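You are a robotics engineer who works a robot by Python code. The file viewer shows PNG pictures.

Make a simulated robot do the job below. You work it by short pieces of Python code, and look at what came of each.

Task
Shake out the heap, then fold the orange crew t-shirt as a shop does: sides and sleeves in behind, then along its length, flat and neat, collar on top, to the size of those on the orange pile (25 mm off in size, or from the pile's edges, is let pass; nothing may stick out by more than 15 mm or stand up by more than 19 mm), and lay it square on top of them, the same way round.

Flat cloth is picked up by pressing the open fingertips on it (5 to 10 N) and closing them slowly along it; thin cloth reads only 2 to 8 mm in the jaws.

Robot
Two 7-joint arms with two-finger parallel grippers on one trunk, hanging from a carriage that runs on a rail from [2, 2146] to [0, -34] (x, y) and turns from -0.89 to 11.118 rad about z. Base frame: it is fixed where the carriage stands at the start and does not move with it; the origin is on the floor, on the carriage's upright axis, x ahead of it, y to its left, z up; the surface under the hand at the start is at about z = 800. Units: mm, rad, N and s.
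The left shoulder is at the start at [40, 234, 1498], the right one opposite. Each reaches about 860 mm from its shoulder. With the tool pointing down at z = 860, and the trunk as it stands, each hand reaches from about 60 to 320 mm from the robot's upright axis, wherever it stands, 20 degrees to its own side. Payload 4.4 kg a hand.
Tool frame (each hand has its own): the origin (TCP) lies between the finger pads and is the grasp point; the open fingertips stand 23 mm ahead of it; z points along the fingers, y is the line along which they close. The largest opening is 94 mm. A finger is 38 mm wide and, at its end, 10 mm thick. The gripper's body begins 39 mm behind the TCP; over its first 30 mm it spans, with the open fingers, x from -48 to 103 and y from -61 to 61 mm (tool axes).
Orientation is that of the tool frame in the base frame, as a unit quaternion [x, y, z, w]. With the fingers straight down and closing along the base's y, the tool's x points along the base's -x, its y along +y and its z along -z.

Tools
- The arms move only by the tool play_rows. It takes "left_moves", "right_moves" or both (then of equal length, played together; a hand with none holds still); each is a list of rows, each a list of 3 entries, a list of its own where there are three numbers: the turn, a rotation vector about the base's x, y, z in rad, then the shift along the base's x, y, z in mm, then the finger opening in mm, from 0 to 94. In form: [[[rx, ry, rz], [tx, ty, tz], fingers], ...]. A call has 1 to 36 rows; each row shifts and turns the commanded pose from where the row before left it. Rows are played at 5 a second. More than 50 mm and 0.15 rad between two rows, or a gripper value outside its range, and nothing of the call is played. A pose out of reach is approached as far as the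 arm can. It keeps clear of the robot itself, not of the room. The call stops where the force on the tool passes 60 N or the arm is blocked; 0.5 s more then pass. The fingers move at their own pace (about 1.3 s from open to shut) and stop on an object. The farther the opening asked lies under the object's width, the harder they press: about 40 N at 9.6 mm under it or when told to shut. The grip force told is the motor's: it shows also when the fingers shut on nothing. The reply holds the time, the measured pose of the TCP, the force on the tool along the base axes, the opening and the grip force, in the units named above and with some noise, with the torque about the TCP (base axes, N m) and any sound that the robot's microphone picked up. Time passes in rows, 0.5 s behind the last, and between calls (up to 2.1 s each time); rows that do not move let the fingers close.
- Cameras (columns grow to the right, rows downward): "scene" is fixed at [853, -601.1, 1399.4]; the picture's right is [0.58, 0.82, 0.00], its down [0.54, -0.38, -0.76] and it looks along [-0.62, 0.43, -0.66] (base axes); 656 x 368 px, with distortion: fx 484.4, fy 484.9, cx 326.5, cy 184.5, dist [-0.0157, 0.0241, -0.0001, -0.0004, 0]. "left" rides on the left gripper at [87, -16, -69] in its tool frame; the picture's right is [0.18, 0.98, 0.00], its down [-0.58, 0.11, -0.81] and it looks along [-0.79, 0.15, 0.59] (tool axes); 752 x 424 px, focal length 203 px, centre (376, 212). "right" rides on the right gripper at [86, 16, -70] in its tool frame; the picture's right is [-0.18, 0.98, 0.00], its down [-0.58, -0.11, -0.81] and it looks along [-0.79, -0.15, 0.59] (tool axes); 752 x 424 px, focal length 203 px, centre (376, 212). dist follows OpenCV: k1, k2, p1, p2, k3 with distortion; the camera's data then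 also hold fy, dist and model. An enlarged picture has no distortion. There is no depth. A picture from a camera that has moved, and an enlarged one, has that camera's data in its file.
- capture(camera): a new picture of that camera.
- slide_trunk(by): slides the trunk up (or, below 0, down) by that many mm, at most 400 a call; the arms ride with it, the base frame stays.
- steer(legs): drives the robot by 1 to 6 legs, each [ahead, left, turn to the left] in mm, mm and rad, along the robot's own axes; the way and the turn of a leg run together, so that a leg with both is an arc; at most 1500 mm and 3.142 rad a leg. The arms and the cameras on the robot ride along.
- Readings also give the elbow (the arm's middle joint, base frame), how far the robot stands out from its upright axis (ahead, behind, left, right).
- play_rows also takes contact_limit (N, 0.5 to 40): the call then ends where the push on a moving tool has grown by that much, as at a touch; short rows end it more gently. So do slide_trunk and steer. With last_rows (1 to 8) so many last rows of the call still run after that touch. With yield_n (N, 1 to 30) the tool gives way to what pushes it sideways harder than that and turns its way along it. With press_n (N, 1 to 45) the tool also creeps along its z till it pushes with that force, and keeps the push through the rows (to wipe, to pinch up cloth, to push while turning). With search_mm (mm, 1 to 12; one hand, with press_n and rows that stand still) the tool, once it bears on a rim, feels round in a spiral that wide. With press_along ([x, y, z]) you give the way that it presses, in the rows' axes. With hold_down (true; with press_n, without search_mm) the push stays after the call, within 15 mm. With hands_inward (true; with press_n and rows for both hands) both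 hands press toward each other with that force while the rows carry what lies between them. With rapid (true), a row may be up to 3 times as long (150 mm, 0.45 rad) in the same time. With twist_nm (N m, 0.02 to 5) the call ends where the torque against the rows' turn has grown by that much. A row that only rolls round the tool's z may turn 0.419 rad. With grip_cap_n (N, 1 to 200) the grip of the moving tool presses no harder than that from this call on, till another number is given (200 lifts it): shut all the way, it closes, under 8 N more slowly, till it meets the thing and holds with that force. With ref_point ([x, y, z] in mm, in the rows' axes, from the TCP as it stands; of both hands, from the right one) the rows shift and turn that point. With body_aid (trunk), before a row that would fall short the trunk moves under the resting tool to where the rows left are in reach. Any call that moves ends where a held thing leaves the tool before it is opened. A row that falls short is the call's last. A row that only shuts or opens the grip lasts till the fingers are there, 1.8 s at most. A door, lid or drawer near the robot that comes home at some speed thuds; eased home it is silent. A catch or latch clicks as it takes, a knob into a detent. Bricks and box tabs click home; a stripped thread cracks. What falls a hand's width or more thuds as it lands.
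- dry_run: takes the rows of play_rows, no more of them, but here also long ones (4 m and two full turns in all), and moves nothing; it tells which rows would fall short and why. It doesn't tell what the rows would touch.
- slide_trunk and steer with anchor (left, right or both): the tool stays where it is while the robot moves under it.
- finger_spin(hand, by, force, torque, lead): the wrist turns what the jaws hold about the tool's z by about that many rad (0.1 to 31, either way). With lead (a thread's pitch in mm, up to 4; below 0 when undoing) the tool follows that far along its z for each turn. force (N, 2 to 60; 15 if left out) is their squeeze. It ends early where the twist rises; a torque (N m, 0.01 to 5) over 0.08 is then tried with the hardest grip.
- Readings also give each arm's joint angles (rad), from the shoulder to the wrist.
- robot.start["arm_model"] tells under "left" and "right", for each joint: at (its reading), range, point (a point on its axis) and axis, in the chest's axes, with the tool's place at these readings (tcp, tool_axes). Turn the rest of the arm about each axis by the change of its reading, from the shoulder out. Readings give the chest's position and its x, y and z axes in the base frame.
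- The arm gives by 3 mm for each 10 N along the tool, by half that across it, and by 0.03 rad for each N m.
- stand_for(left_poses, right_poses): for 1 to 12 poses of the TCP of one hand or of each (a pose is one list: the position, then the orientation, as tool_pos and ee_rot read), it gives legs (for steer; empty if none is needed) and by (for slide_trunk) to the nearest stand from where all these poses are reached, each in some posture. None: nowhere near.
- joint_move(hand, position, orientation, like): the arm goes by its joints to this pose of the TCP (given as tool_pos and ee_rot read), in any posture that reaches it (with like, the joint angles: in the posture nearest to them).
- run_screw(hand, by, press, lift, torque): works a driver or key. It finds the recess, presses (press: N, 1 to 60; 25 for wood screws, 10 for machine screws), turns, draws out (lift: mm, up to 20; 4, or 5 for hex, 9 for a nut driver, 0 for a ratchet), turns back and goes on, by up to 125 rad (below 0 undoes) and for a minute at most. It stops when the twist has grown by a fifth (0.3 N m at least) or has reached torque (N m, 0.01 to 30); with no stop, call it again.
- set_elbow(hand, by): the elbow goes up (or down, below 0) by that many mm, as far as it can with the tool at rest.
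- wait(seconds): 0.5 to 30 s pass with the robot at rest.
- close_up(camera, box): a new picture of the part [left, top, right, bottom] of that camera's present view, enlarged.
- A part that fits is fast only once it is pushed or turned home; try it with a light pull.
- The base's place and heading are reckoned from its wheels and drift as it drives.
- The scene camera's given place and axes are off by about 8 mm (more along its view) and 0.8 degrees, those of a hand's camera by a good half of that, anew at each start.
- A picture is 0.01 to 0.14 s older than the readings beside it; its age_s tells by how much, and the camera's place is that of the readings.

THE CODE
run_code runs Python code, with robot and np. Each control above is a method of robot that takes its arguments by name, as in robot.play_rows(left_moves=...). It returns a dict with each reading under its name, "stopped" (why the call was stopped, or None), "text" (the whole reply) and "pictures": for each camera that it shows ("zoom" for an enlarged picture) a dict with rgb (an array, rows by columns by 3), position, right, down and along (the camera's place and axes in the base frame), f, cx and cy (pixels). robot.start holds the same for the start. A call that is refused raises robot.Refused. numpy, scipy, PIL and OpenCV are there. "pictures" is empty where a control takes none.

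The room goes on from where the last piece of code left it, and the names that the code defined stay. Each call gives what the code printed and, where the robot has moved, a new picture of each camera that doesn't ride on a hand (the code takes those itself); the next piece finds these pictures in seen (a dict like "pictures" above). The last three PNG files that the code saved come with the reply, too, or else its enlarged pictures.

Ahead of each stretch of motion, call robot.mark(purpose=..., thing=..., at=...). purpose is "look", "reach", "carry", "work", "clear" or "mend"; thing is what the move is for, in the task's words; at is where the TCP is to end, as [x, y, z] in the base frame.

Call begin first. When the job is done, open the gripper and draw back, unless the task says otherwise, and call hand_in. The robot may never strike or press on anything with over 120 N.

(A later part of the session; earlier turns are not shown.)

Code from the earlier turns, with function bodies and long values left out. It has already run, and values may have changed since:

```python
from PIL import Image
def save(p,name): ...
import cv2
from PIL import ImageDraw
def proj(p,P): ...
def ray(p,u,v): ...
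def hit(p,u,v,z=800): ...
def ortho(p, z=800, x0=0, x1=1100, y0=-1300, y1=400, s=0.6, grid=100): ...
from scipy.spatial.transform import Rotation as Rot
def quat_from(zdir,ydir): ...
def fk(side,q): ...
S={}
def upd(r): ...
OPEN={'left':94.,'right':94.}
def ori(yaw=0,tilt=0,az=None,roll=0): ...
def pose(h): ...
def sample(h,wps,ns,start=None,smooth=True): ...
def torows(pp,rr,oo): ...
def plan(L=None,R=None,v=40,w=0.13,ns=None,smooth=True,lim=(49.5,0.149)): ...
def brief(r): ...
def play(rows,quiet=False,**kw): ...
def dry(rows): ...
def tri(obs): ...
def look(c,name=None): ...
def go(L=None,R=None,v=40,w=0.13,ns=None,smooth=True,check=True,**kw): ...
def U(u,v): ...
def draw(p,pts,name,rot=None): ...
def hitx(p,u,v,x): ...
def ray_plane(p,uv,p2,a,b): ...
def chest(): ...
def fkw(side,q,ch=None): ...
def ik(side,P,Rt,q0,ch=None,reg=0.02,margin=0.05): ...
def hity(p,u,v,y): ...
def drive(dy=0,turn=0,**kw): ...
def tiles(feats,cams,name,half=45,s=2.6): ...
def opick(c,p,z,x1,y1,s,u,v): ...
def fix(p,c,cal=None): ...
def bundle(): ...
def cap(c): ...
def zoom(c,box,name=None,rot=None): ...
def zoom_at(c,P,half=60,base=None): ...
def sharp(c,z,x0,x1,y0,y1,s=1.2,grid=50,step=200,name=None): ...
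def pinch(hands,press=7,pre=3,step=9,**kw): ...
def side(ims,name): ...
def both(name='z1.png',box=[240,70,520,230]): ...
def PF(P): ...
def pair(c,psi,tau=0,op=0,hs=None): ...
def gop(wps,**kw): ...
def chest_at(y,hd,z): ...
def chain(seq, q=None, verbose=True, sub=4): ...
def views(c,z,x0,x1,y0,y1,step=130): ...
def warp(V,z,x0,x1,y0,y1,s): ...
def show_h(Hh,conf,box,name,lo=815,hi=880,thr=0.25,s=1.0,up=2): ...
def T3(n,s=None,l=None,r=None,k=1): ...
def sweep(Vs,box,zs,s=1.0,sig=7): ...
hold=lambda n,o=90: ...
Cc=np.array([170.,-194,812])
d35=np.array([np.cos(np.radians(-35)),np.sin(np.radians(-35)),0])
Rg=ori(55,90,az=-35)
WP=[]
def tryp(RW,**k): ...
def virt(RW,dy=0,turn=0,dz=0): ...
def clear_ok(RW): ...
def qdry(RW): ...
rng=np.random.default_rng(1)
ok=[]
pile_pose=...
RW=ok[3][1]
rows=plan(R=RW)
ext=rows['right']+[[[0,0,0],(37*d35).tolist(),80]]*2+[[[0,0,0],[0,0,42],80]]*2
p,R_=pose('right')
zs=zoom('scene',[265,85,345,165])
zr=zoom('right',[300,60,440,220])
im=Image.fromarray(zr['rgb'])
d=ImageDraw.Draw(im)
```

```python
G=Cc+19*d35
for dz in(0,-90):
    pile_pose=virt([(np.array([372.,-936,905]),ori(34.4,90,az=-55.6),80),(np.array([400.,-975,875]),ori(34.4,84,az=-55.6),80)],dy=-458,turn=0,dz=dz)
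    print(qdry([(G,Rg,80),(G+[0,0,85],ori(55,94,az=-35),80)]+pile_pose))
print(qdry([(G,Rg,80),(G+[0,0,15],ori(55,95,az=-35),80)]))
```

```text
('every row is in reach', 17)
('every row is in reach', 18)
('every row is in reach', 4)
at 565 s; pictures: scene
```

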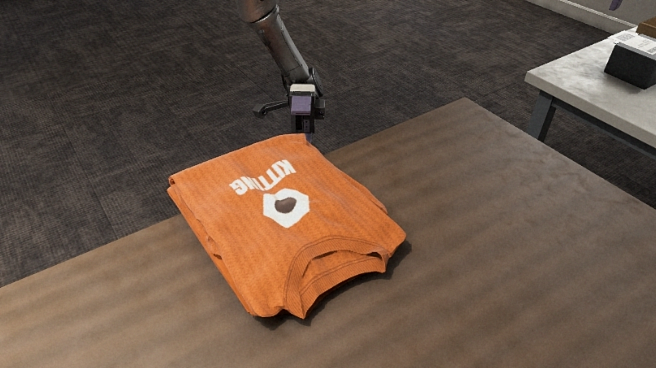

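```python
robot.mark(purpose='reach',thing='top shirt of the orange pile (tray), corner',at=G.tolist())
r=go(R=[(Cc-20*d35,Rg,86),(G,Rg,86)],v=[18,10],contact_limit=10)
zr=look('right'); zs=zoom('scene',[240,60,400,200],'z1.png')
```

```text
dry 6 rows: every row is in reach
L [355.6, 371.4, 1057.7] z[0.03, -0.13, -0.99] y[0.97, 0.26, -0.0] F[2.0, -0.8, 3.5] op 80.1 g 0.1 el [433.0, 706.0, 1182.0] q [1.66, 0.31, -1.43, 2.12, 1.66, -1.56, 0.61]
R [186.0, -205.4, 812.1] z[0.82, -0.58, -0.0] y[-0.0, 0.0, -1.0] F[-2.3, -1.2, 0.2] op 85.8 g 0.1 el [-20.0, -184.0, 1123.0] q [0.87, 1.61, -2.23, 1.94, 2.11, 1.56, -1.97]
t 568.6 base [-3.2, 427.0, -0.091] chest 1145.1 stopped None ["right joints allow a turn about the tool's z of: [4.887, -1.047]"]
at 569 s; pictures: scene, right.png, z1.png
```

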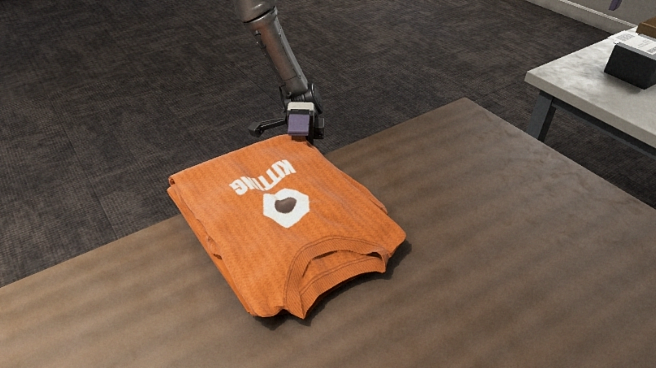

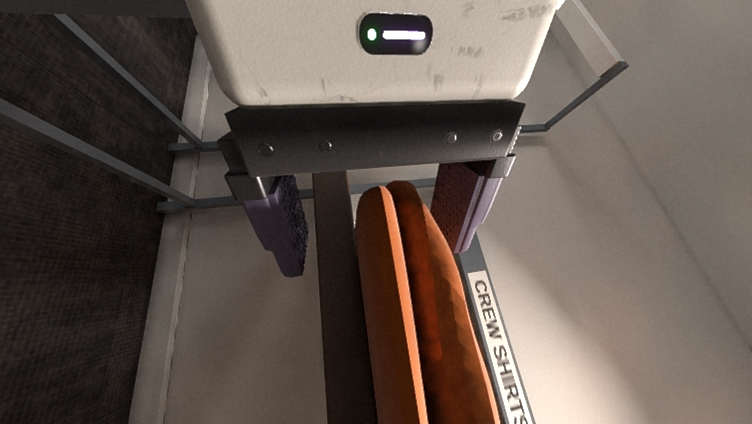

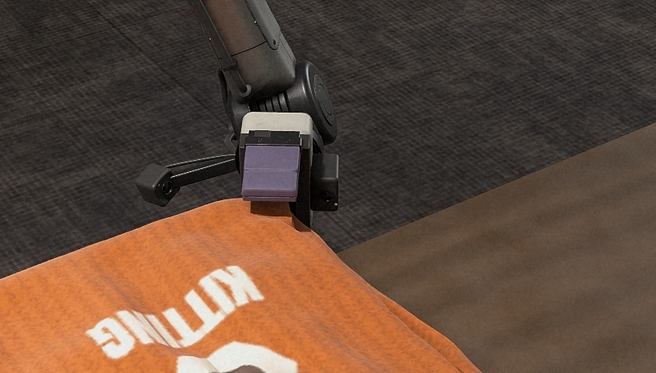

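```python
rows={'right':[[[0,0,0],[0,0,0],float(o)] for o in(72,60,50,42,35,29,24,19,12,0,0,0)]}
r=play(rows,grip_cap_n=200)
zr=look('right'); zs=zoom('scene',[150,90,430,345],'z1.png')
```

```text
L [355.6, 371.2, 1057.8] z[0.03, -0.13, -0.99] y[0.97, 0.26, -0.0] F[1.9, -0.9, 3.5] op 80.1 g 0.1 el [433.0, 706.0, 1182.0] q [1.66, 0.31, -1.43, 2.12, 1.66, -1.56, 0.61]
R [186.0, -205.6, 812.6] z[0.82, -0.58, 0.01] y[0.0, -0.01, -1.0] F[-2.0, -0.2, 3.2] op 25.2 g 38.7 el [-19.0, -184.0, 1122.0] q [0.87, 1.6, -2.23, 1.93, 2.11, 1.57, -1.97]
t 586.1 base [-3.2, 427.0, -0.091] chest 1145.1 stopped None ["right joints allow a turn about the tool's z of: [4.887, -1.047]"]
at 587 s; pictures: scene, right.png, z1.png
```

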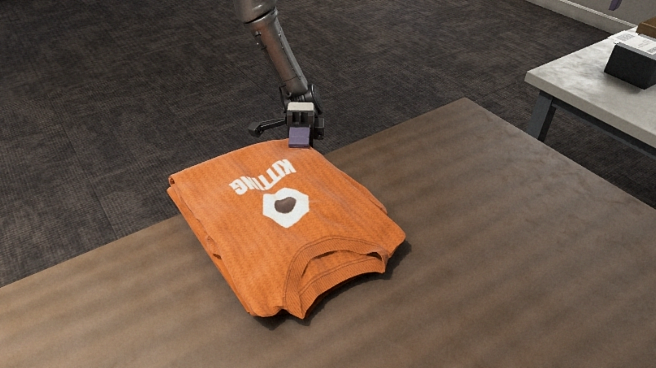

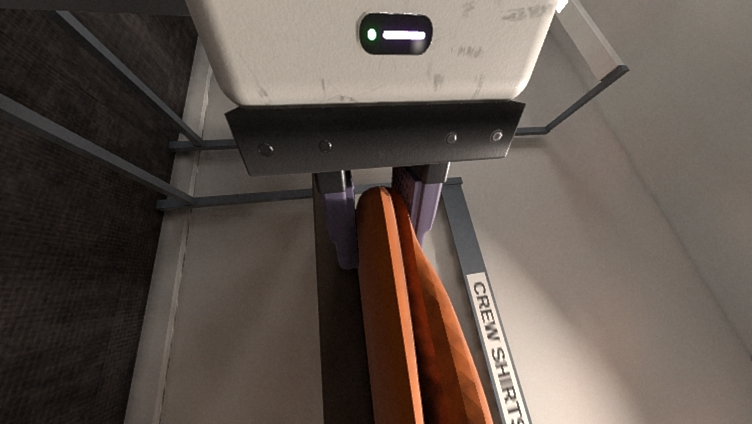

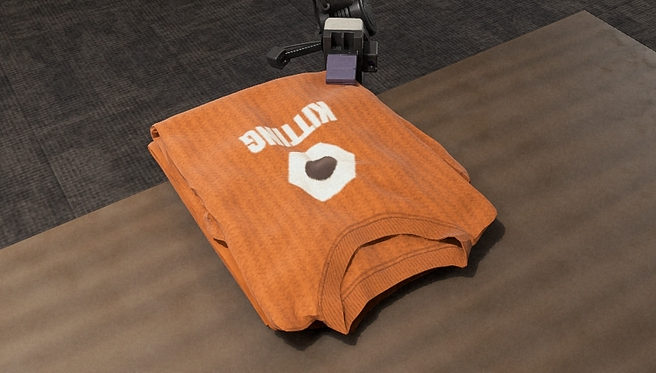

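```python
robot.mark(purpose='carry',thing='orange crew t-shirt on the top shirt of the pile',at=[372,-936,880])
OPEN['right']=0
r=go(R=[(G+[0,0,12],ori(55,91,az=-35),0),(G+[0,0,45],ori(55,92,az=-35),0)],v=[5,9])
zr=look('right'); zs=zoom('scene',[150,90,430,345],'z1.png'); print(S['right_wrist_torque'])
```

```text
dry 7 rows: every row is in reach
L [355.3, 371.6, 1057.7] z[0.03, -0.13, -0.99] y[0.97, 0.26, -0.0] F[1.8, -1.0, 3.7] op 80.1 g 0.0 el [433.0, 706.0, 1182.0] q [1.66, 0.31, -1.43, 2.12, 1.66, -1.56, 0.61]
R [184.8, -204.0, 855.8] z[0.82, -0.57, 0.01] y[0.01, 0.0, -1.0] F[-0.5, -1.9, -3.3] op 25.5 g 39.8 el [-56.0, -178.0, 1156.0] q [0.88, 1.74, -2.15, 2.05, 2.07, 1.46, -2.02]
t 589.2 base [-3.2, 427.0, -0.091] chest 1145.1 stopped None ["right joints allow a turn about the tool's z of: [5.061, -0.873]"]
[0.11, -0.05, -0.25]
at 590 s; pictures: scene, right.png, z1.png
```

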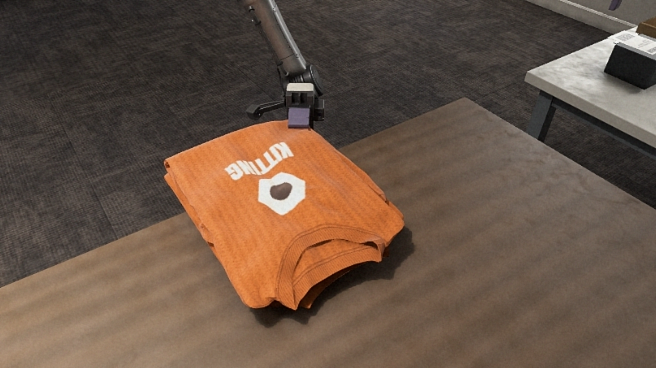

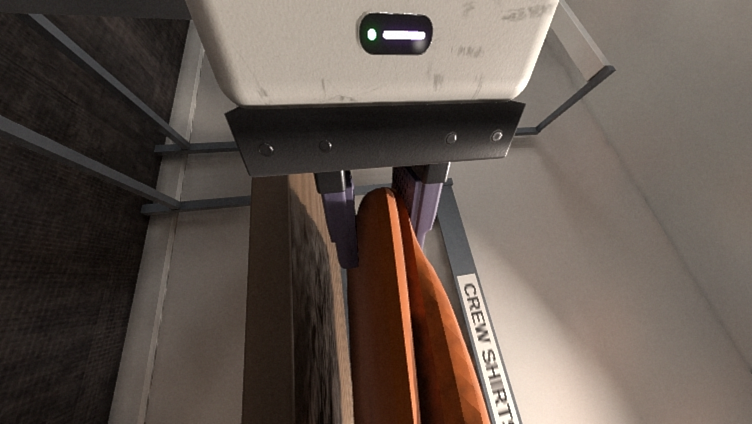

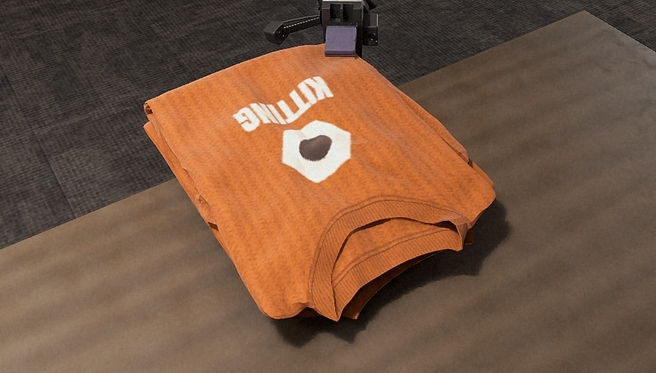

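```python
def zat(p,u,v,xy):
    d=ray(p,u,v); o=p['position']; t=np.dot(np.array(xy)-o[:2],d[:2])/np.dot(d[:2],d[:2]); return (o+t*d).round(1)
b=lambda uv,z:hit(zs,*uv,z)
for n,uv0,uv1,z in[('R fold corner',(148,147),(144,127),810),('slab R sh',(276,332),(273,318),812),('R tip shirt',(345,333),(337,320),830),('L tip shirt',(467,267),(464,249),830),('K',(324,102),(320,77),850),('G',(239,136),(233,115),843),('logo',(325,201),(318,183),838)]:
    P0=b(uv0,z); print(n,P0.round(),zat(zs,*uv1,P0[:2]+[-1.2,1.5]))
zoom('scene',[230,220,420,340],'z1.png'); zoom('right',[330,0,470,130],'z2.png')
```

```text
R fold corner [ 169. -468.  810.] [ 167.4 -466.5  840.1]
slab R sh [ 486. -463.  812.] [ 484.3 -463.2  832.4]
R tip shirt [ 533. -416.  830.] [ 528.7 -420.9  848.5]
L tip shirt [ 537. -276.  830.] [ 532.1 -278.1  854. ]
K [ 256. -270.  850.] [ 252.5 -272.4  886.6]
G [ 248. -381.  843.] [ 245.2 -383.5  873.9]
logo [ 389. -350.  838.] [ 384.2 -354.3  864. ]
at 593 s; pictures: z1.png, z2.png
```

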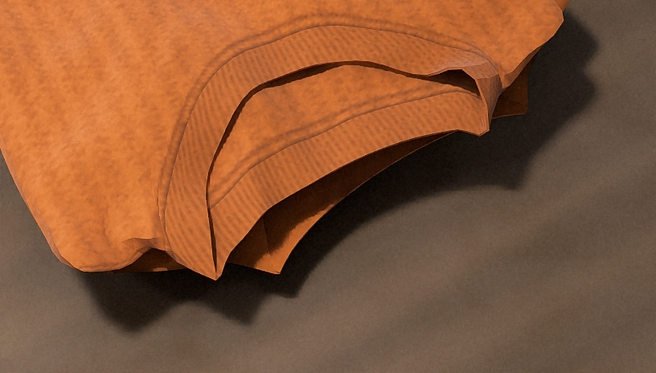

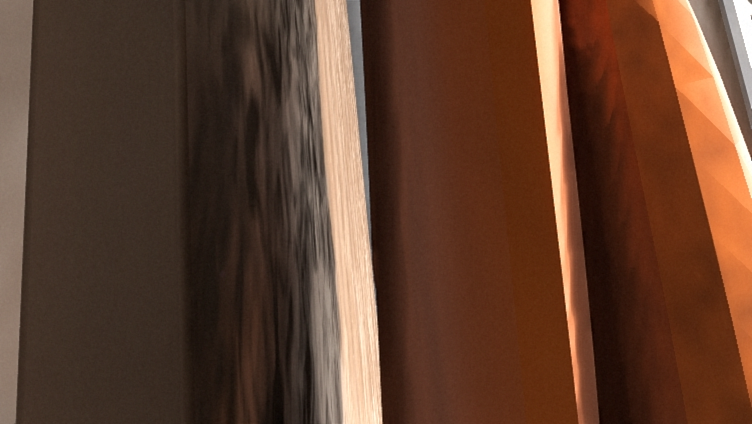

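```python
zs2=zoom('scene',[150,90,430,345],'z1.png')
a=cv2.cvtColor(zs['rgb'],cv2.COLOR_RGB2GRAY);b_=cv2.cvtColor(zs2['rgb'],cv2.COLOR_RGB2GRAY)
pts=np.float32([[144,127],[273,318],[337,320],[355,319],[464,249],[320,77],[233,115],[318,183],[345,55]]).reshape(-1,1,2)
n_,st,_=cv2.calcOpticalFlowPyrLK(a,b_,pts,None,winSize=(15,15),maxLevel=2); print((n_-pts).reshape(-1,2).round(2).tolist())
z3=zoom('scene',[230,220,420,340])
print('slab tips',hit(z3,279,273,837).round(),hit(z3,527,112,842).round(),'shirt tips',hit(z3,217,279,849).round(),hit(z3,488,133,854).round())
```

```text
[[0.14000000059604645, 0.05000000074505806], [-17.940000534057617, -0.7699999809265137], [-18.709999084472656, 0.550000011920929], [-0.47999998927116394, -0.5699999928474426], [-13.300000190734863, 4.199999809265137], [-3.5299999713897705, -0.2800000011920929], [-5.150000095367432, -2.4000000953674316], [-9.630000114440918, -0.28999999165534973], [0.6100000143051147, 0.14000000059604645]]
slab tips [ 530. -402.  837.] [ 524. -258.  842.] shirt tips [ 525. -429.  849.] [ 530. -289.  854.]
at 596 s; pictures: z1.png
```

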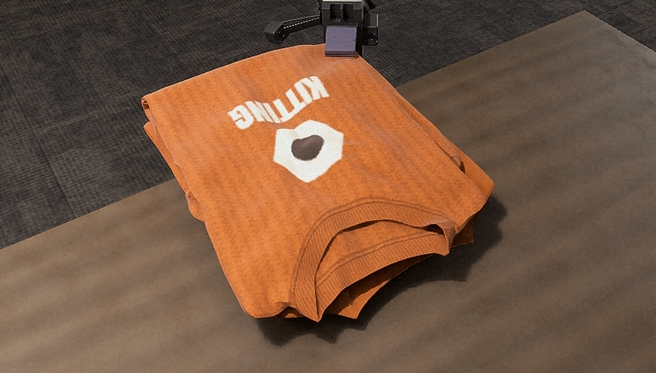

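```python
P0=hit(zs,320,168,835); A0=np.degrees(np.arctan2(P0[1]+205.6,P0[0]-186.0))+0.6
def logo_err():
    p=zoom('scene',[200,130,360,260]); im=p['rgb'].astype(float)
    white=((im.min(2)>150)&(im[...,2]>0.8*im[...,0])).astype(np.uint8)
    cs,_=cv2.findContours(white,cv2.RETR_EXTERNAL,cv2.CHAIN_APPROX_NONE); c=max(cs,key=cv2.contourArea)
    m=np.zeros_like(white); cv2.drawContours(m,[c],-1,1,-1); dark=(m>0)&(im.max(2)<130)
    v,u=np.nonzero(dark); t,_=pose('right')
    P=hit(p,u.mean(),v.mean(),t[2]+5)
    return np.degrees(np.arctan2(P[1]-t[1],P[0]-t[0]))-A0,np.hypot(*(P-t)[:2])
print('ref',P0.round(),A0,np.hypot(P0[1]+205.6,P0[0]-186))
log=[];roll=0
Gh=G+[0,0,62]
for it in range(9):
    e,rad=logo_err(); log.append(e); print(round(S['clock'],1),'roll',round(roll,1),'err',round(e,2),round(rad,1))
    if it>=3 and log[-1]<log[1]-0.6:
        print('no reversal'); go(R=[(G+[0,0,1],Rg,0)],v=15,check=False); break
    if abs(e)<0.5 and it>0:
        roll=-1.0; r=play(plan(R=[(Gh,ori(55,92.5,az=-35,roll=roll),0)],ns=[2]),quiet=True); break
    new=float(np.clip(-1+1.5*e,-4.5,2))
    if abs(new-roll)>0.6:
        roll=new; r=play(plan(R=[(Gh,ori(55,92.5,az=-35,roll=roll),0)],ns=[2]),quiet=True)
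    else: r=upd(robot.wait(seconds=0.8))
brief(r); print(logo_err())
zs2=zoom('scene',[150,90,430,345],'z1.png')
```

```text
ref [ 339. -327.  835.] -37.71807787427839 195.1230054699456
589.2 roll 0 err -5.72 193.7
599.1 roll -4.5 err -6.61 179.8
600.3 roll -4.5 err -6.26 180.2
601.5 roll -4.5 err -6.19 180.2
602.8 roll -4.5 err -6.18 180.1
604.0 roll -4.5 err -6.17 180.1
605.3 roll -4.5 err -6.2 180.0
606.5 roll -4.5 err -6.23 180.1
607.8 roll -4.5 err -6.27 180.0
L [355.4, 371.7, 1057.7] z[0.03, -0.13, -0.99] y[0.97, 0.26, -0.0] F[1.9, -1.1, 3.8] op 80.1 g 0.0 el [433.0, 706.0, 1182.0] q [1.66, 0.31, -1.43, 2.12, 1.66, -1.56, 0.61]
R [185.6, -205.0, 874.4] z[0.82, -0.57, 0.04] y[-0.01, -0.09, -1.0] F[-2.2, -1.4, -1.7] op 25.2 g 39.2 el [-66.0, -176.0, 1166.0] q [0.88, 1.78, -2.12, 2.08, 2.05, 1.46, -2.11]
t 609.0 base [-3.2, 427.0, -0.091] chest 1145.1 stopped None []
(np.float64(-6.319625741509498), np.float64(180.16314312544966))
at 610 s; pictures: scene, z1.png
```

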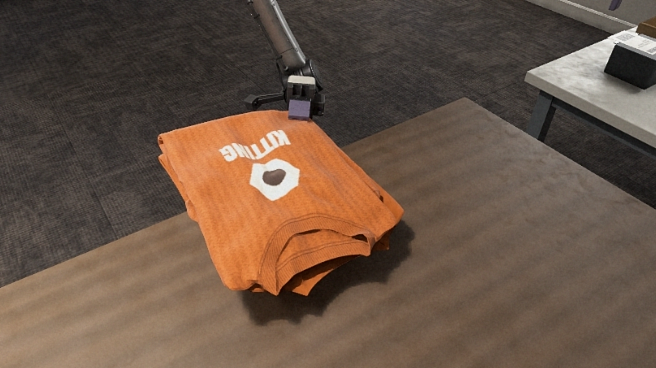

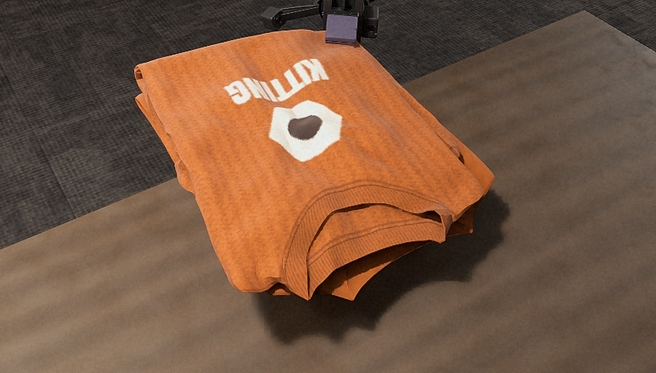

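```python
robot.mark(purpose='mend',thing='orange crew t-shirt, slipped on the tray',at=Gh.tolist())
print(logo_err())
r=play(plan(R=[(Gh,ori(55,92.5,az=-35,roll=-9),0)],ns=[2]),quiet=True)
for it in range(5):
    e,rad=logo_err(); print(round(S['clock'],1),'err',round(e,2),round(rad,1))
    r=upd(robot.wait(seconds=0.6))
zs2=zoom('scene',[150,90,430,345],'z1.png'); look('right')
```

```text
(np.float64(-6.344701678540375), np.float64(180.0246410313619))
611.0 err -6.01 175.3
612.0 err -5.69 175.4
613.0 err -5.56 175.6
614.1 err -5.5 175.6
615.1 err -5.5 175.6
at 617 s; pictures: scene, z1.png, right.png
```

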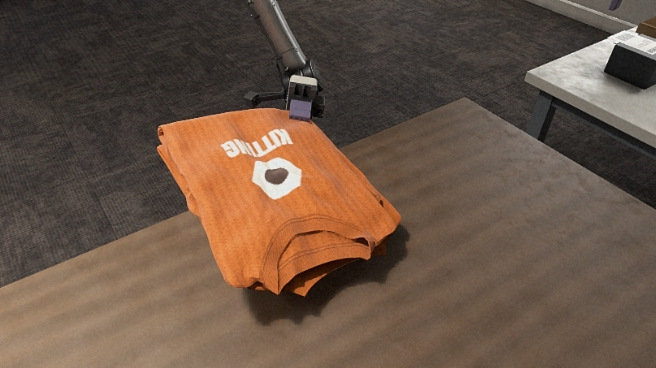

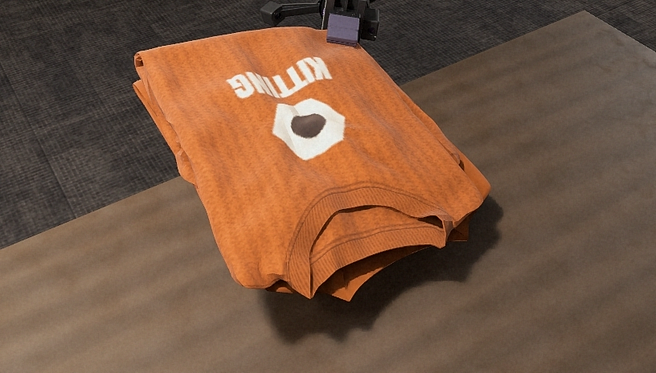

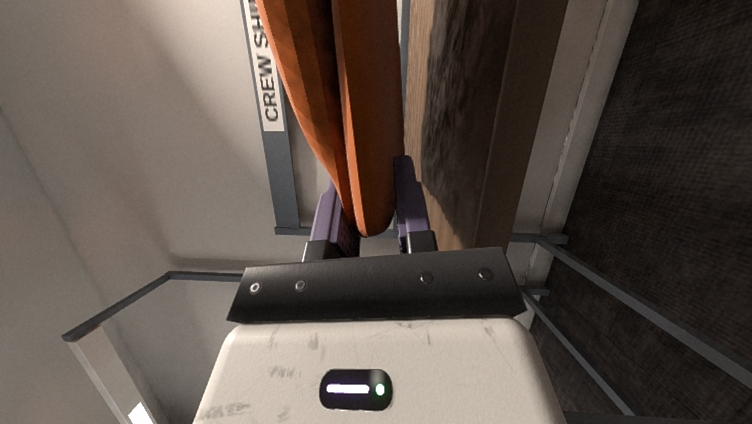

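```python
robot.mark(purpose='mend',thing='orange crew t-shirt, slipped on the tray',at=G.tolist())
r=go(R=[(G+[0,0,32],ori(55,92.5,az=-35,roll=-2),0),(G+[0,0,8],ori(55,90.8,az=-35,roll=-0.3),0),(G+[0,0,0.5],Rg,0)],ns=[3,3,2])
sharp('scene',836,110,600,-560,-150,s=1.8,name='z1.png')
ch=lambda y,h:(np.array([-3,y,1145.]),Rot.from_euler('z',h))
q=np.array(S['right_joint angles'])
for y,h in[(427,-0.09),(427,-0.4),(427,-0.7),(427,-0.95),(330,-0.95),(230,-0.95),(140,-0.95)]:
    q,e1,e2=ik('right',G,Rg,q,ch=ch(y,h),margin=0.1); print(y,h,q.round(2),round(e1),fkw('right',q,ch(y,h))[2][3].round())
for P,R_ in[((370,-335,855),ori(0,0)),((370,-335,855),ori(-180,0)),((185,-268,845),ori(-90,0))]:
    ql,e1,e2=ik('left',np.array(P,float),R_,np.array(S['left_joint angles']),ch=ch(140,-0.95),margin=0.1); print(ql.round(2),round(e1),fkw('left',ql,ch(140,-0.95))[2][3].round())
```

```text
dry 8 rows: every row is in reach
L [355.7, 371.5, 1057.8] z[0.03, -0.13, -0.99] y[0.97, 0.26, -0.0] F[1.8, -0.5, 4.0] op 80.1 g 0.1 el [433.0, 706.0, 1182.0] q [1.66, 0.31, -1.43, 2.12, 1.66, -1.56, 0.61]
R [186.2, -204.7, 812.9] z[0.81, -0.58, 0.02] y[0.01, -0.01, -1.0] F[-1.5, -1.5, 1.2] op 24.8 g 37.4 el [-17.0, -184.0, 1121.0] q [0.82, 1.6, -2.19, 1.93, 2.11, 1.59, -1.97]
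t 619.3 base [-3.2, 427.0, -0.091] chest 1145.2 stopped None ["right joints allow a turn about the tool's z of: [4.887, -1.047]"]
427 -0.09 [ 0.82  1.6  -2.19  1.93  2.11  1.56 -1.97] 0 [ -20. -183. 1122.]
427 -0.4 [ 1.02  1.37 -2.07  1.87  2.1   1.26 -2.17] 0 [-126. -168. 1080.]
427 -0.7 [ 1.14  1.04 -2.03  1.73  2.14  1.06 -2.25] 0 [-177. -136. 1043.]
427 -0.95 [ 1.19  0.73 -2.    1.55  2.13  0.9  -2.23] 0 [-197.  -96. 1022.]
330 -0.95 [ 1.14  0.72 -2.02  1.8   2.22  1.1  -2.47] 0 [-199. -187. 1006.]
230 -0.95 [ 1.04  0.65 -2.03  1.99  2.24  1.32 -2.67] 0 [-181. -273.  974.]
140 -0.95 [ 0.93  0.53 -2.04  2.08  2.21  1.51 -2.84] 0 [-151. -338.  932.]
[ 1.36  0.21 -1.59  1.2   1.4  -1.44  1.95] 0 [ 461.  -25. 1066.]
[ 1.41  0.21 -1.69  1.2   1.48 -1.37 -1.18] 0 [ 462.  -29. 1083.]
[ 1.35  0.09 -1.71  1.61  1.35 -1.43  0.94] 0 [ 425.  -53. 1060.]
at 623 s; pictures: scene, z1.png
```

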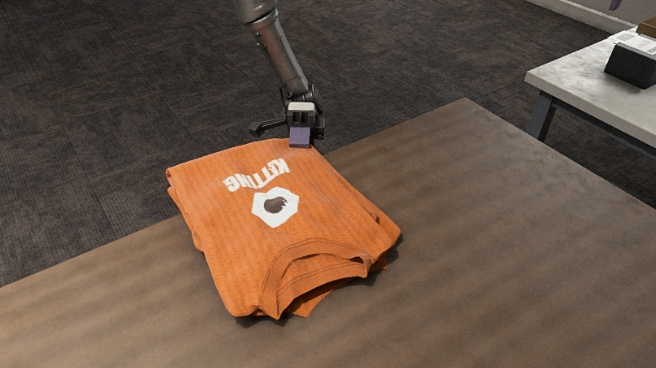

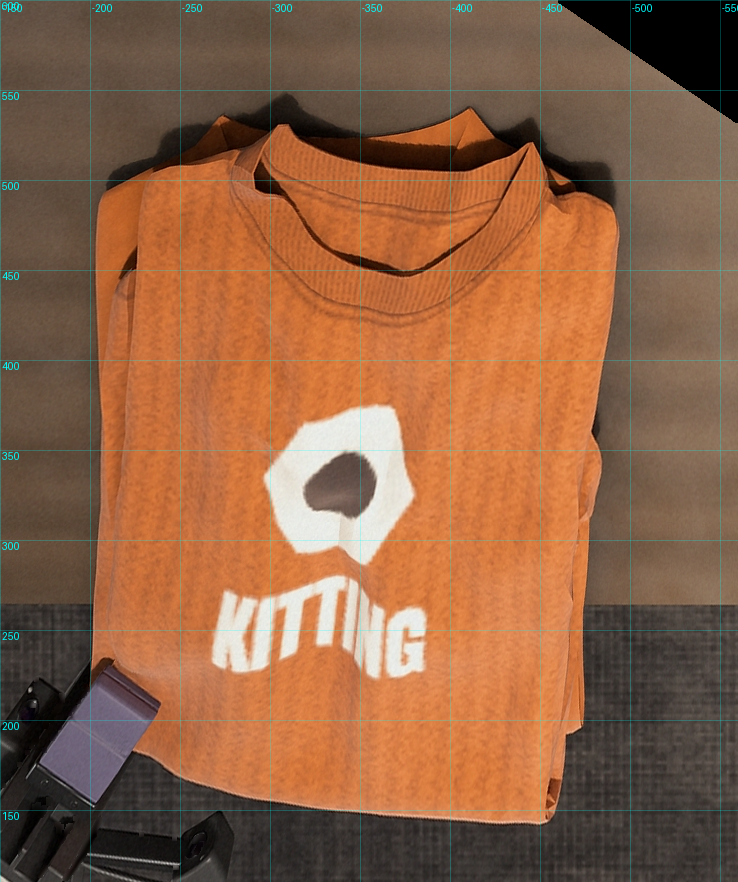

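```python
G2=G+[-10,0,0.5]
r=go(R=[(G2,Rg,0)],ns=[2])
h=S['robot x, y, heading'][2]
r=drive(turn=-0.76,anchor='right')
r=drive(dy=-275,anchor='right')
sharp('scene',836,110,600,-560,-150,s=1.8,name='z1.png'); look('left')
```

```text
dry 2 rows: every row is in reach
L [355.8, 371.3, 1057.8] z[0.03, -0.13, -0.99] y[0.97, 0.26, -0.0] F[1.9, 0.0, 3.8] op 80.1 g 0.0 el [433.0, 706.0, 1182.0] q [1.66, 0.31, -1.43, 2.12, 1.66, -1.56, 0.61]
R [175.2, -205.3, 813.1] z[0.83, -0.56, 0.01] y[0.01, -0.01, -1.0] F[1.6, -2.8, 1.0] op 24.8 g 38.1 el [-22.0, -183.0, 1125.0] q [0.8, 1.61, -2.2, 1.93, 2.08, 1.58, -1.95]
t 626.3 base [-3.2, 427.0, -0.091] chest 1145.1 stopped None ["right joints allow a turn about the tool's z of: [4.887, -1.047]"]
L [221.3, 143.0, 1057.8] z[-0.06, -0.12, -0.99] y[0.88, -0.47, 0.0] F[0.3, -1.6, 3.7] op 80.1 g 0.0 el [507.0, 334.0, 1182.0] q [1.66, 0.31, -1.43, 2.12, 1.66, -1.56, 0.61]
R [177.8, -204.6, 813.2] z[0.82, -0.57, 0.01] y[0.0, -0.01, -1.0] F[-1.9, -3.7, 0.1] op 24.8 g 37.6 el [-210.0, -107.0, 1018.0] q [1.09, 0.91, -1.89, 1.65, 2.08, 0.91, -2.27]
t 632.8 base [-3.1, 428.0, -0.852] chest 1144.5 stopped None []
L [221.0, -130.8, 1057.7] z[-0.06, -0.12, -0.99] y[0.88, -0.47, 0.0] F[1.0, -2.4, 2.1] op 80.1 g 0.1 el [507.0, 60.0, 1182.0] q [1.66, 0.31, -1.43, 2.12, 1.66, -1.56, 0.61]
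R [178.3, -203.8, 812.9] z[0.82, -0.57, 0.01] y[0.01, -0.01, -1.0] F[-0.3, -3.7, -1.5] op 24.8 g 37.7 el [-163.0, -337.0, 925.0] q [0.82, 0.68, -1.94, 2.14, 2.12, 1.49, -2.87]
t 639.0 base [-1.0, 153.5, -0.849] chest 1144.6 stopped None []
at 643 s; pictures: scene, z1.png, left.png
```

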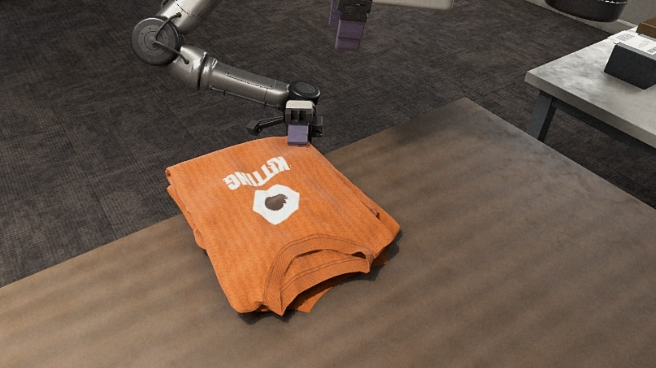

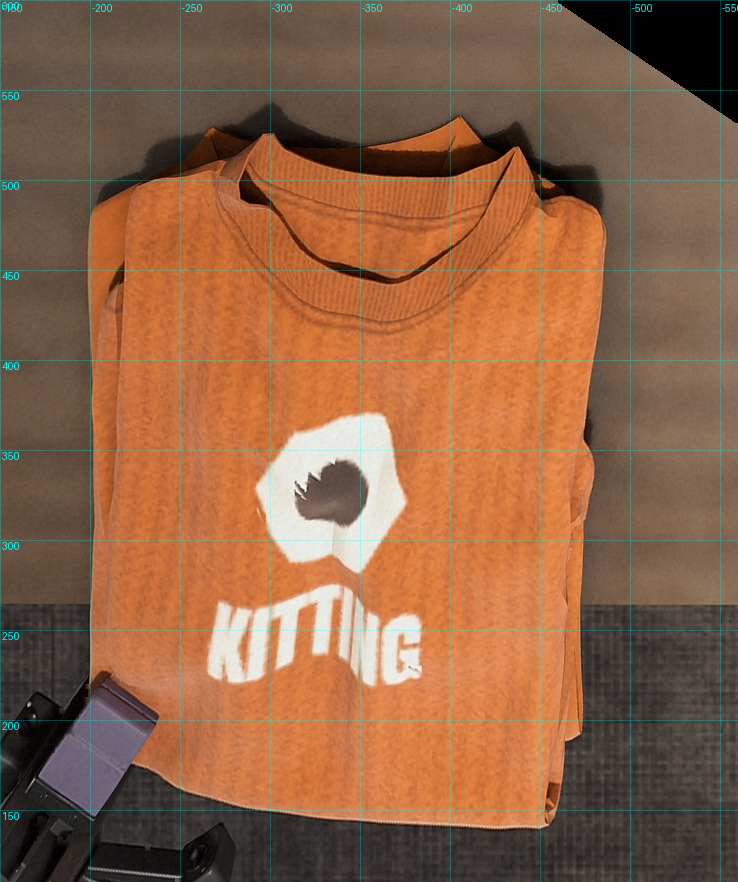

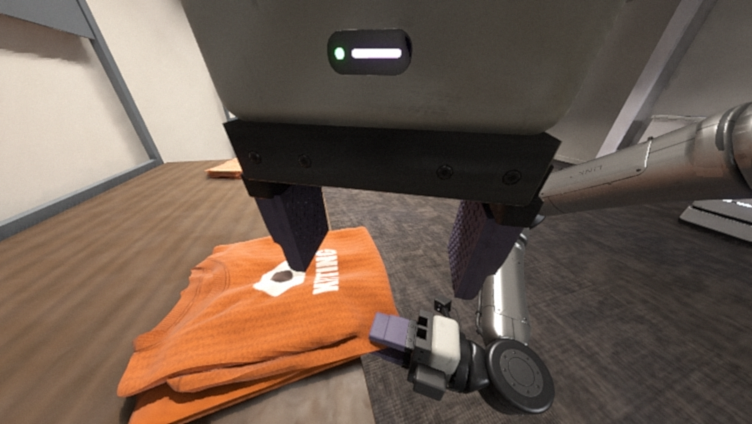

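```python
robot.mark(purpose='mend',thing='orange crew t-shirt, square it on the tray',at=[396,-322,854])
Pc=np.array([385.,-340,0]); piv=np.array([178.,-204,0])
r=go(L=[((380,-332,915),ori(-182,0),94),((385,-340,860),ori(-184,0),94)],v=[38,18],w=0.14)
n=7; da=np.radians(4.9)/n; rr=[]; P=Pc.copy()
for i in range(n):
    Q=piv+Rot.from_euler('z',da).apply(P-piv); rr.append([[0,0,float(da)],(Q-P).tolist(),94]); P=Q
r=play({'left':hold(4,94)+rr+hold(1,94)},press_n=7)
sharp('scene',836,110,600,-560,-150,s=1.8,name='z1.png'); look('left')
```

```text
dry 13 rows: every row is in reach
L [385.5, -340.3, 860.4] z[0.0, -0.0, -1.0] y[-0.07, -1.0, -0.0] F[1.6, -0.7, 4.4] op 94.1 g 0.1 el [421.0, -20.0, 1075.0] q [1.39, -0.0, -1.62, 0.92, 1.45, -1.42, -1.43]
R [178.3, -203.8, 812.6] z[0.82, -0.57, 0.01] y[0.01, -0.01, -1.0] F[-0.1, -3.2, -0.3] op 24.8 g 37.7 el [-163.0, -337.0, 925.0] q [0.82, 0.68, -1.94, 2.14, 2.12, 1.49, -2.87]
t 646.5 base [-0.9, 153.5, -0.849] chest 1144.5 stopped None ["left joints allow a turn about the tool's z of: [1.571, -4.363]"]
L [395.8, -322.5, 853.0] z[0.0, 0.0, -1.0] y[0.02, -1.0, 0.0] F[0.2, -3.7, 4.1] op 93.8 g 0.1 el [441.0, -3.0, 1070.0] q [1.37, 0.06, -1.62, 1.01, 1.44, -1.42, -1.32]
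R [178.2, -204.0, 812.6] z[0.82, -0.57, 0.01] y[0.01, -0.01, -1.0] F[0.2, -2.6, -0.5] op 24.8 g 37.8 el [-163.0, -337.0, 925.0] q [0.82, 0.68, -1.94, 2.14, 2.12, 1.49, -2.87]
t 649.5 base [-0.9, 153.5, -0.849] chest 1144.5 stopped None ["left joints allow a turn about the tool's z of: [1.571, -4.363]"]
at 654 s; pictures: scene, z1.png, left.png
```

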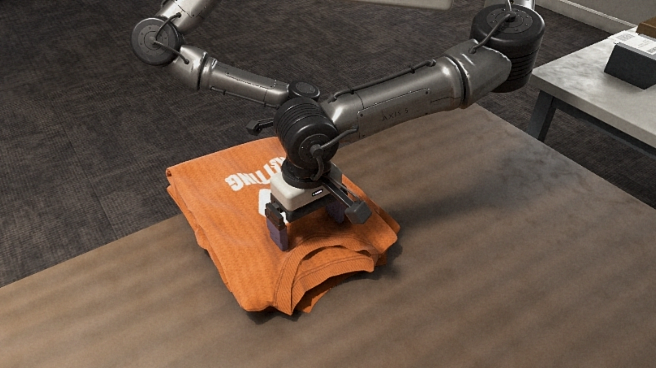

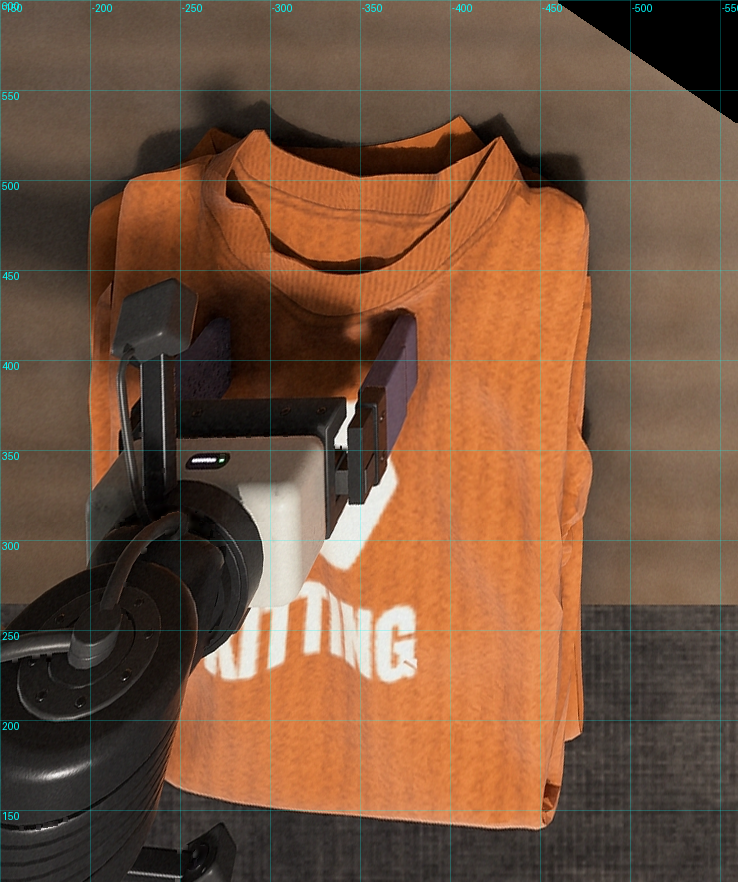

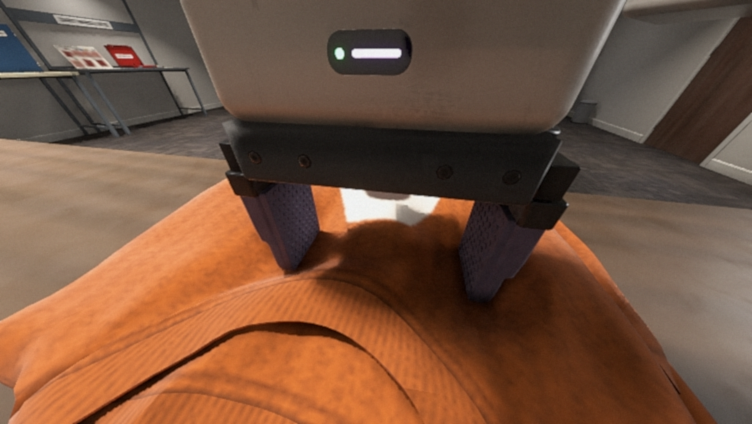

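```python
r=go(R=[(None,None,66)],ns=[1],check=False)
t0=S['clock']
sharp('scene',836,110,600,-560,-150,s=1.8,name='z1.png'); look('right')
```

```text
L [396.3, -322.0, 852.9] z[-0.0, 0.0, -1.0] y[0.02, -1.0, -0.0] F[0.3, -1.8, 4.2] op 93.8 g 0.0 el [441.0, -3.0, 1070.0] q [1.37, 0.06, -1.62, 1.01, 1.44, -1.42, -1.32]
R [178.4, -204.3, 812.6] z[0.83, -0.56, 0.01] y[0.0, -0.01, -1.0] F[0.2, -3.2, 0.1] op 66.1 g 0.1 el [-163.0, -338.0, 925.0] q [0.82, 0.68, -1.94, 2.14, 2.12, 1.49, -2.87]
t 656.5 base [-0.9, 153.5, -0.849] chest 1144.5 stopped None ["right joints allow a turn about the tool's z of: [6.283, -0.524]"]
at 657 s; pictures: scene, z1.png, right.png
```

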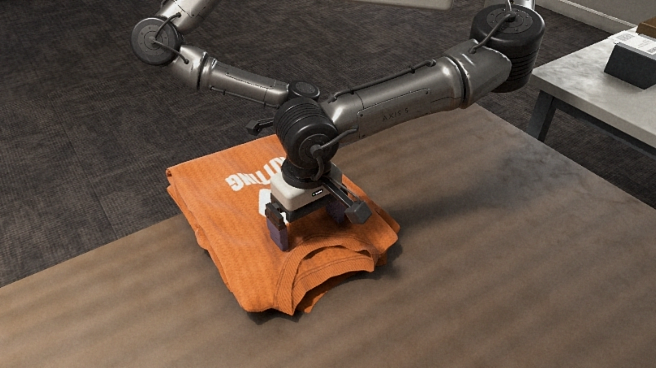

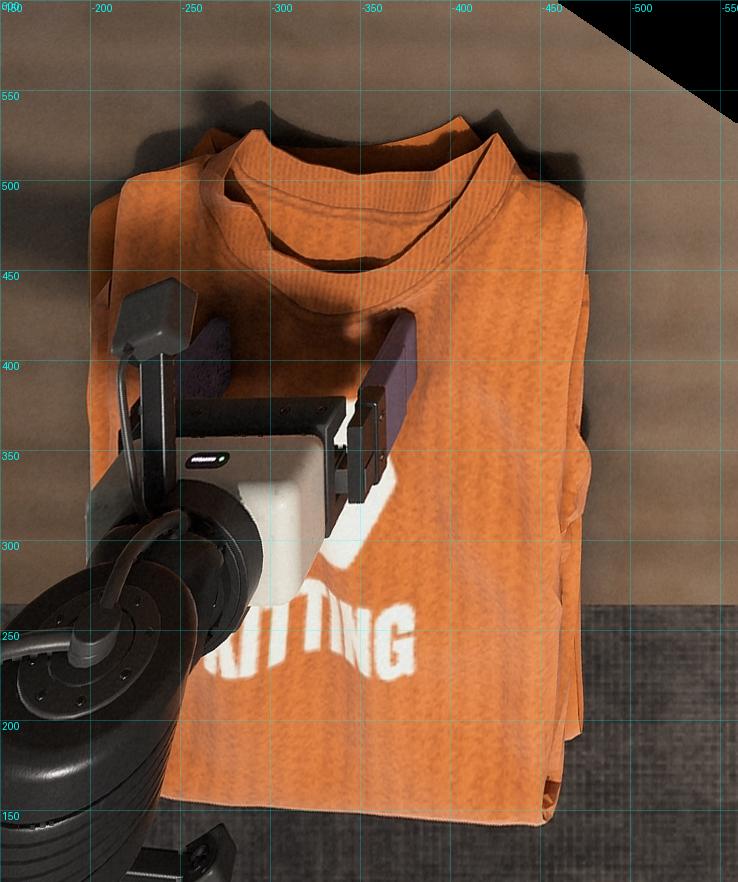

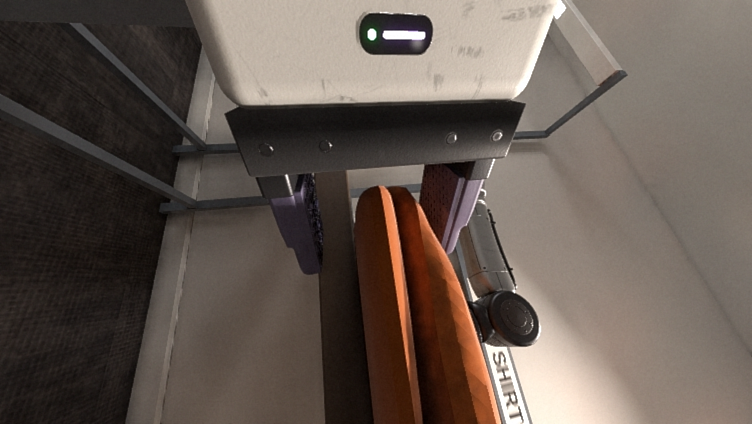

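```python
n=6; da=np.radians(3.6)/n; rr=[]; P=pose('left')[0]*[1,1,0]
for i in range(n):
    Q=piv+Rot.from_euler('z',da).apply(P-piv); rr.append([[0,0,float(da)],(Q-P).tolist(),94]); P=Q
r=play({'left':hold(2,94)+rr+hold(1,94)},press_n=7)
sharp('scene',836,110,600,-560,-150,s=1.8,name='z1.png'); look('left')
```

```text
L [402.5, -309.7, 851.9] z[-0.0, 0.0, -1.0] y[0.08, -1.0, -0.0] F[-1.8, -5.3, 7.2] op 93.8 g 0.2 el [454.0, 9.0, 1068.0] q [1.37, 0.11, -1.61, 1.07, 1.43, -1.42, -1.24]
R [178.5, -204.9, 812.8] z[0.83, -0.56, 0.01] y[0.0, -0.01, -1.0] F[0.5, -3.2, -0.3] op 66.1 g 0.0 el [-163.0, -338.0, 925.0] q [0.82, 0.68, -1.94, 2.14, 2.12, 1.49, -2.87]
t 658.6 base [-0.9, 153.5, -0.849] chest 1144.4 stopped None ["left joints allow a turn about the tool's z of: [1.745, -4.887]"]
at 659 s; pictures: scene, z1.png, left.png
```

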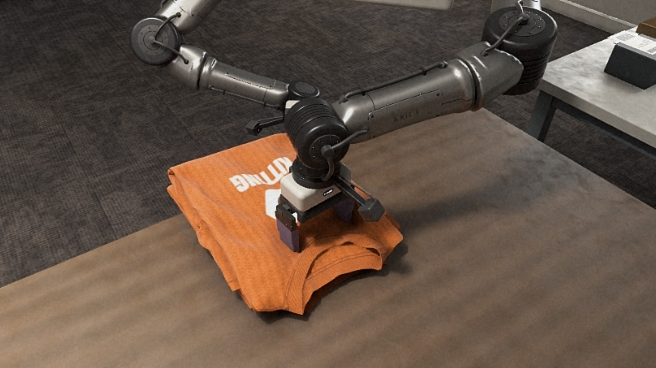

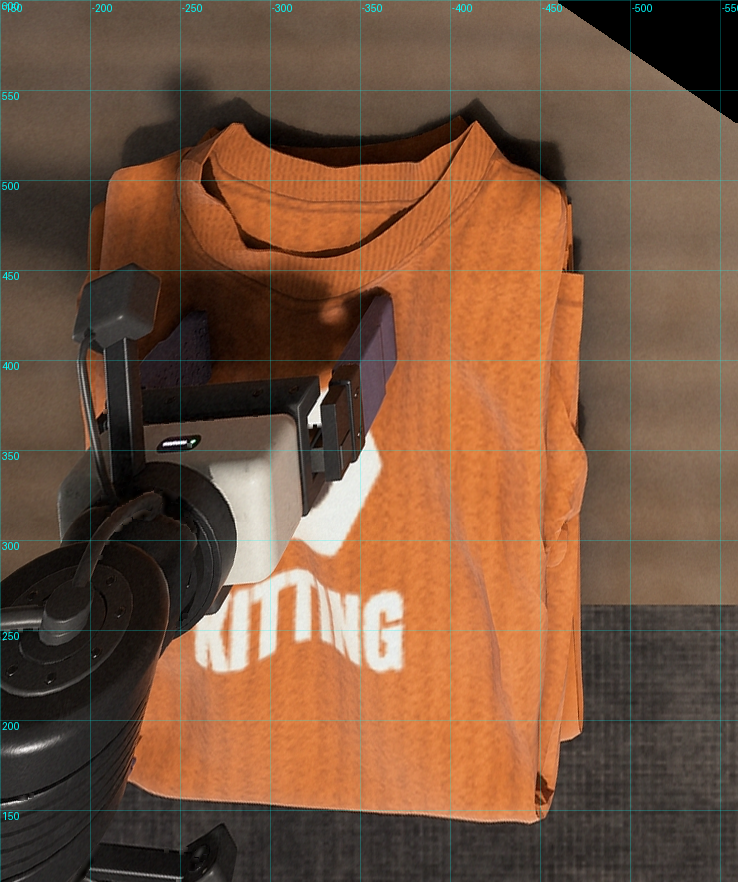

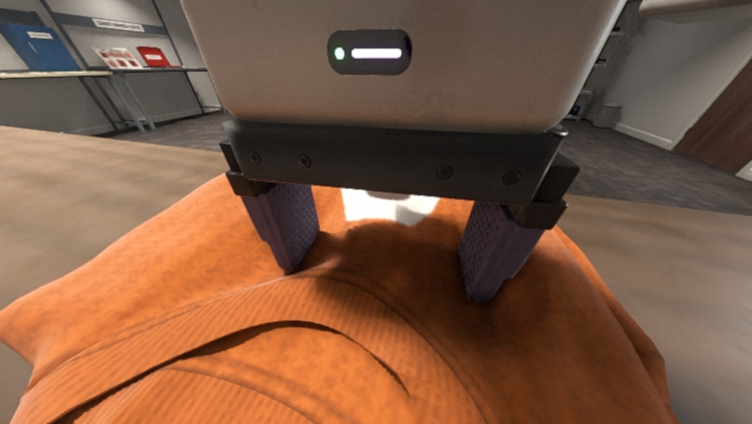

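```python
robot.mark(purpose='mend',thing='orange crew t-shirt, push the fold back',at=[143,-425,833])
pr,Rr=pose('right'); pl,Rl=pose('left')
L=[(pl+[0,0,40],None,94),(pl+[-5,30,110],None,80),((380,-230,1000),None,60),((380,-225,1005),None,60)]
R=[(pr-45*d35+[0,0,2],Rg,66),((100,-215,826),ori(60,90,az=-30),40),((92,-330,833),ori(75,90,az=-15),10),((100,-422,833),ori(88,90,az=-2),0)]
rows=plan(L,R,v=[18,25,35,30]); d=dry(rows)
pp,rr,_=sample('right',R,np.full(4,5))
for p,R_ in zip(pp,rr):
    Q=p+R_.apply(np.array([[19,0,23],[-19,0,23],[103,0,-39],[60,0,-39]])); print(p.round(),Q[:,:2].round().tolist())
```

```text
dry 15 rows: every row is in reach
[ 178. -205.  813.] [[187.0, -234.0], [208.0, -202.0], [88.0, -268.0], [112.0, -232.0]]
[ 172. -195.  813.] [[180.0, -224.0], [201.0, -192.0], [81.0, -258.0], [105.0, -222.0]]
[ 164. -188.  813.] [[172.0, -216.0], [194.0, -185.0], [74.0, -250.0], [98.0, -215.0]]
[ 157. -183.  814.] [[165.0, -211.0], [187.0, -180.0], [66.0, -245.0], [91.0, -210.0]]
[ 149. -180.  814.] [[157.0, -209.0], [179.0, -178.0], [58.0, -242.0], [83.0, -207.0]]
[ 142. -179.  815.] [[150.0, -208.0], [171.0, -177.0], [51.0, -241.0], [75.0, -206.0]]
[ 133. -181.  816.] [[141.0, -210.0], [162.0, -178.0], [43.0, -245.0], [67.0, -209.0]]
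[ 123. -186.  818.] [[132.0, -215.0], [152.0, -183.0], [34.0, -252.0], [57.0, -216.0]]
[ 113. -194.  821.] [[122.0, -223.0], [142.0, -191.0], [25.0, -261.0], [48.0, -225.0]]
[ 105. -204.  824.] [[115.0, -232.0], [134.0, -200.0], [18.0, -272.0], [40.0, -236.0]]
[ 100. -215.  826.] [[110.0, -243.0], [129.0, -210.0], [15.0, -285.0], [36.0, -247.0]]
[  97. -231.  828.] [[109.0, -258.0], [127.0, -224.0], [16.0, -305.0], [35.0, -266.0]]
[  95. -254.  830.] [[109.0, -280.0], [124.0, -246.0], [18.0, -332.0], [35.0, -292.0]]
[  94. -280.  831.] [[108.0, -306.0], [122.0, -271.0], [20.0, -362.0], [36.0, -322.0]]
[  92. -307.  833.] [[108.0, -332.0], [120.0, -296.0], [23.0, -393.0], [37.0, -352.0]]
[  92. -330.  833.] [[109.0, -354.0], [119.0, -318.0], [28.0, -419.0], [39.0, -378.0]]
[  92. -350.  833.] [[111.0, -374.0], [119.0, -336.0], [32.0, -442.0], [41.0, -400.0]]
[  93. -369.  833.] [[113.0, -392.0], [119.0, -355.0], [37.0, -464.0], [45.0, -422.0]]
[  95. -388.  833.] [[115.0, -410.0], [120.0, -372.0], [43.0, -485.0], [49.0, -442.0]]
[  97. -405.  833.] [[119.0, -426.0], [122.0, -388.0], [50.0, -505.0], [53.0, -462.0]]
[ 100. -422.  833.] [[122.0, -442.0], [124.0, -404.0], [57.0, -524.0], [59.0, -481.0]]
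at 659 s; pictures: scene
```

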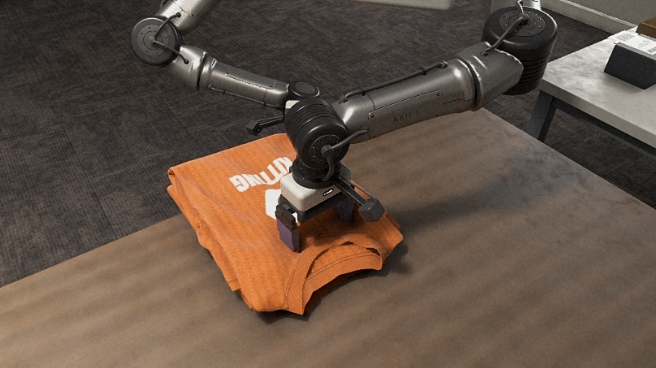

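```python
r=play(rows)
sharp('scene',836,110,600,-560,-150,s=1.8,name='z1.png'); look('left'); look('right')
```

```text
L [380.9, -223.1, 1003.1] z[-0.0, 0.0, -1.0] y[0.08, -1.0, -0.0] F[0.1, -1.0, 1.7] op 59.5 g 0.0 el [517.0, 73.0, 1143.0] q [1.56, 0.35, -1.5, 1.61, 1.57, -1.64, -0.96]
R [100.6, -421.7, 833.1] z[1.0, -0.04, 0.0] y[0.0, 0.0, -1.0] F[0.3, -0.8, -2.8] op 0.0 g 31.0 el [-281.0, -377.0, 1072.0] q [1.26, 1.13, -2.13, 1.74, 1.2, 0.79, -1.56]
t 663.1 base [-0.9, 153.5, -0.849] chest 1144.3 stopped None ["left joints allow a turn about the tool's z of: [1.92, -3.84]", "right joints allow a turn about the tool's z of: [4.538, -1.571]"]
at 663 s; pictures: scene, z1.png, left.png, right.png
```

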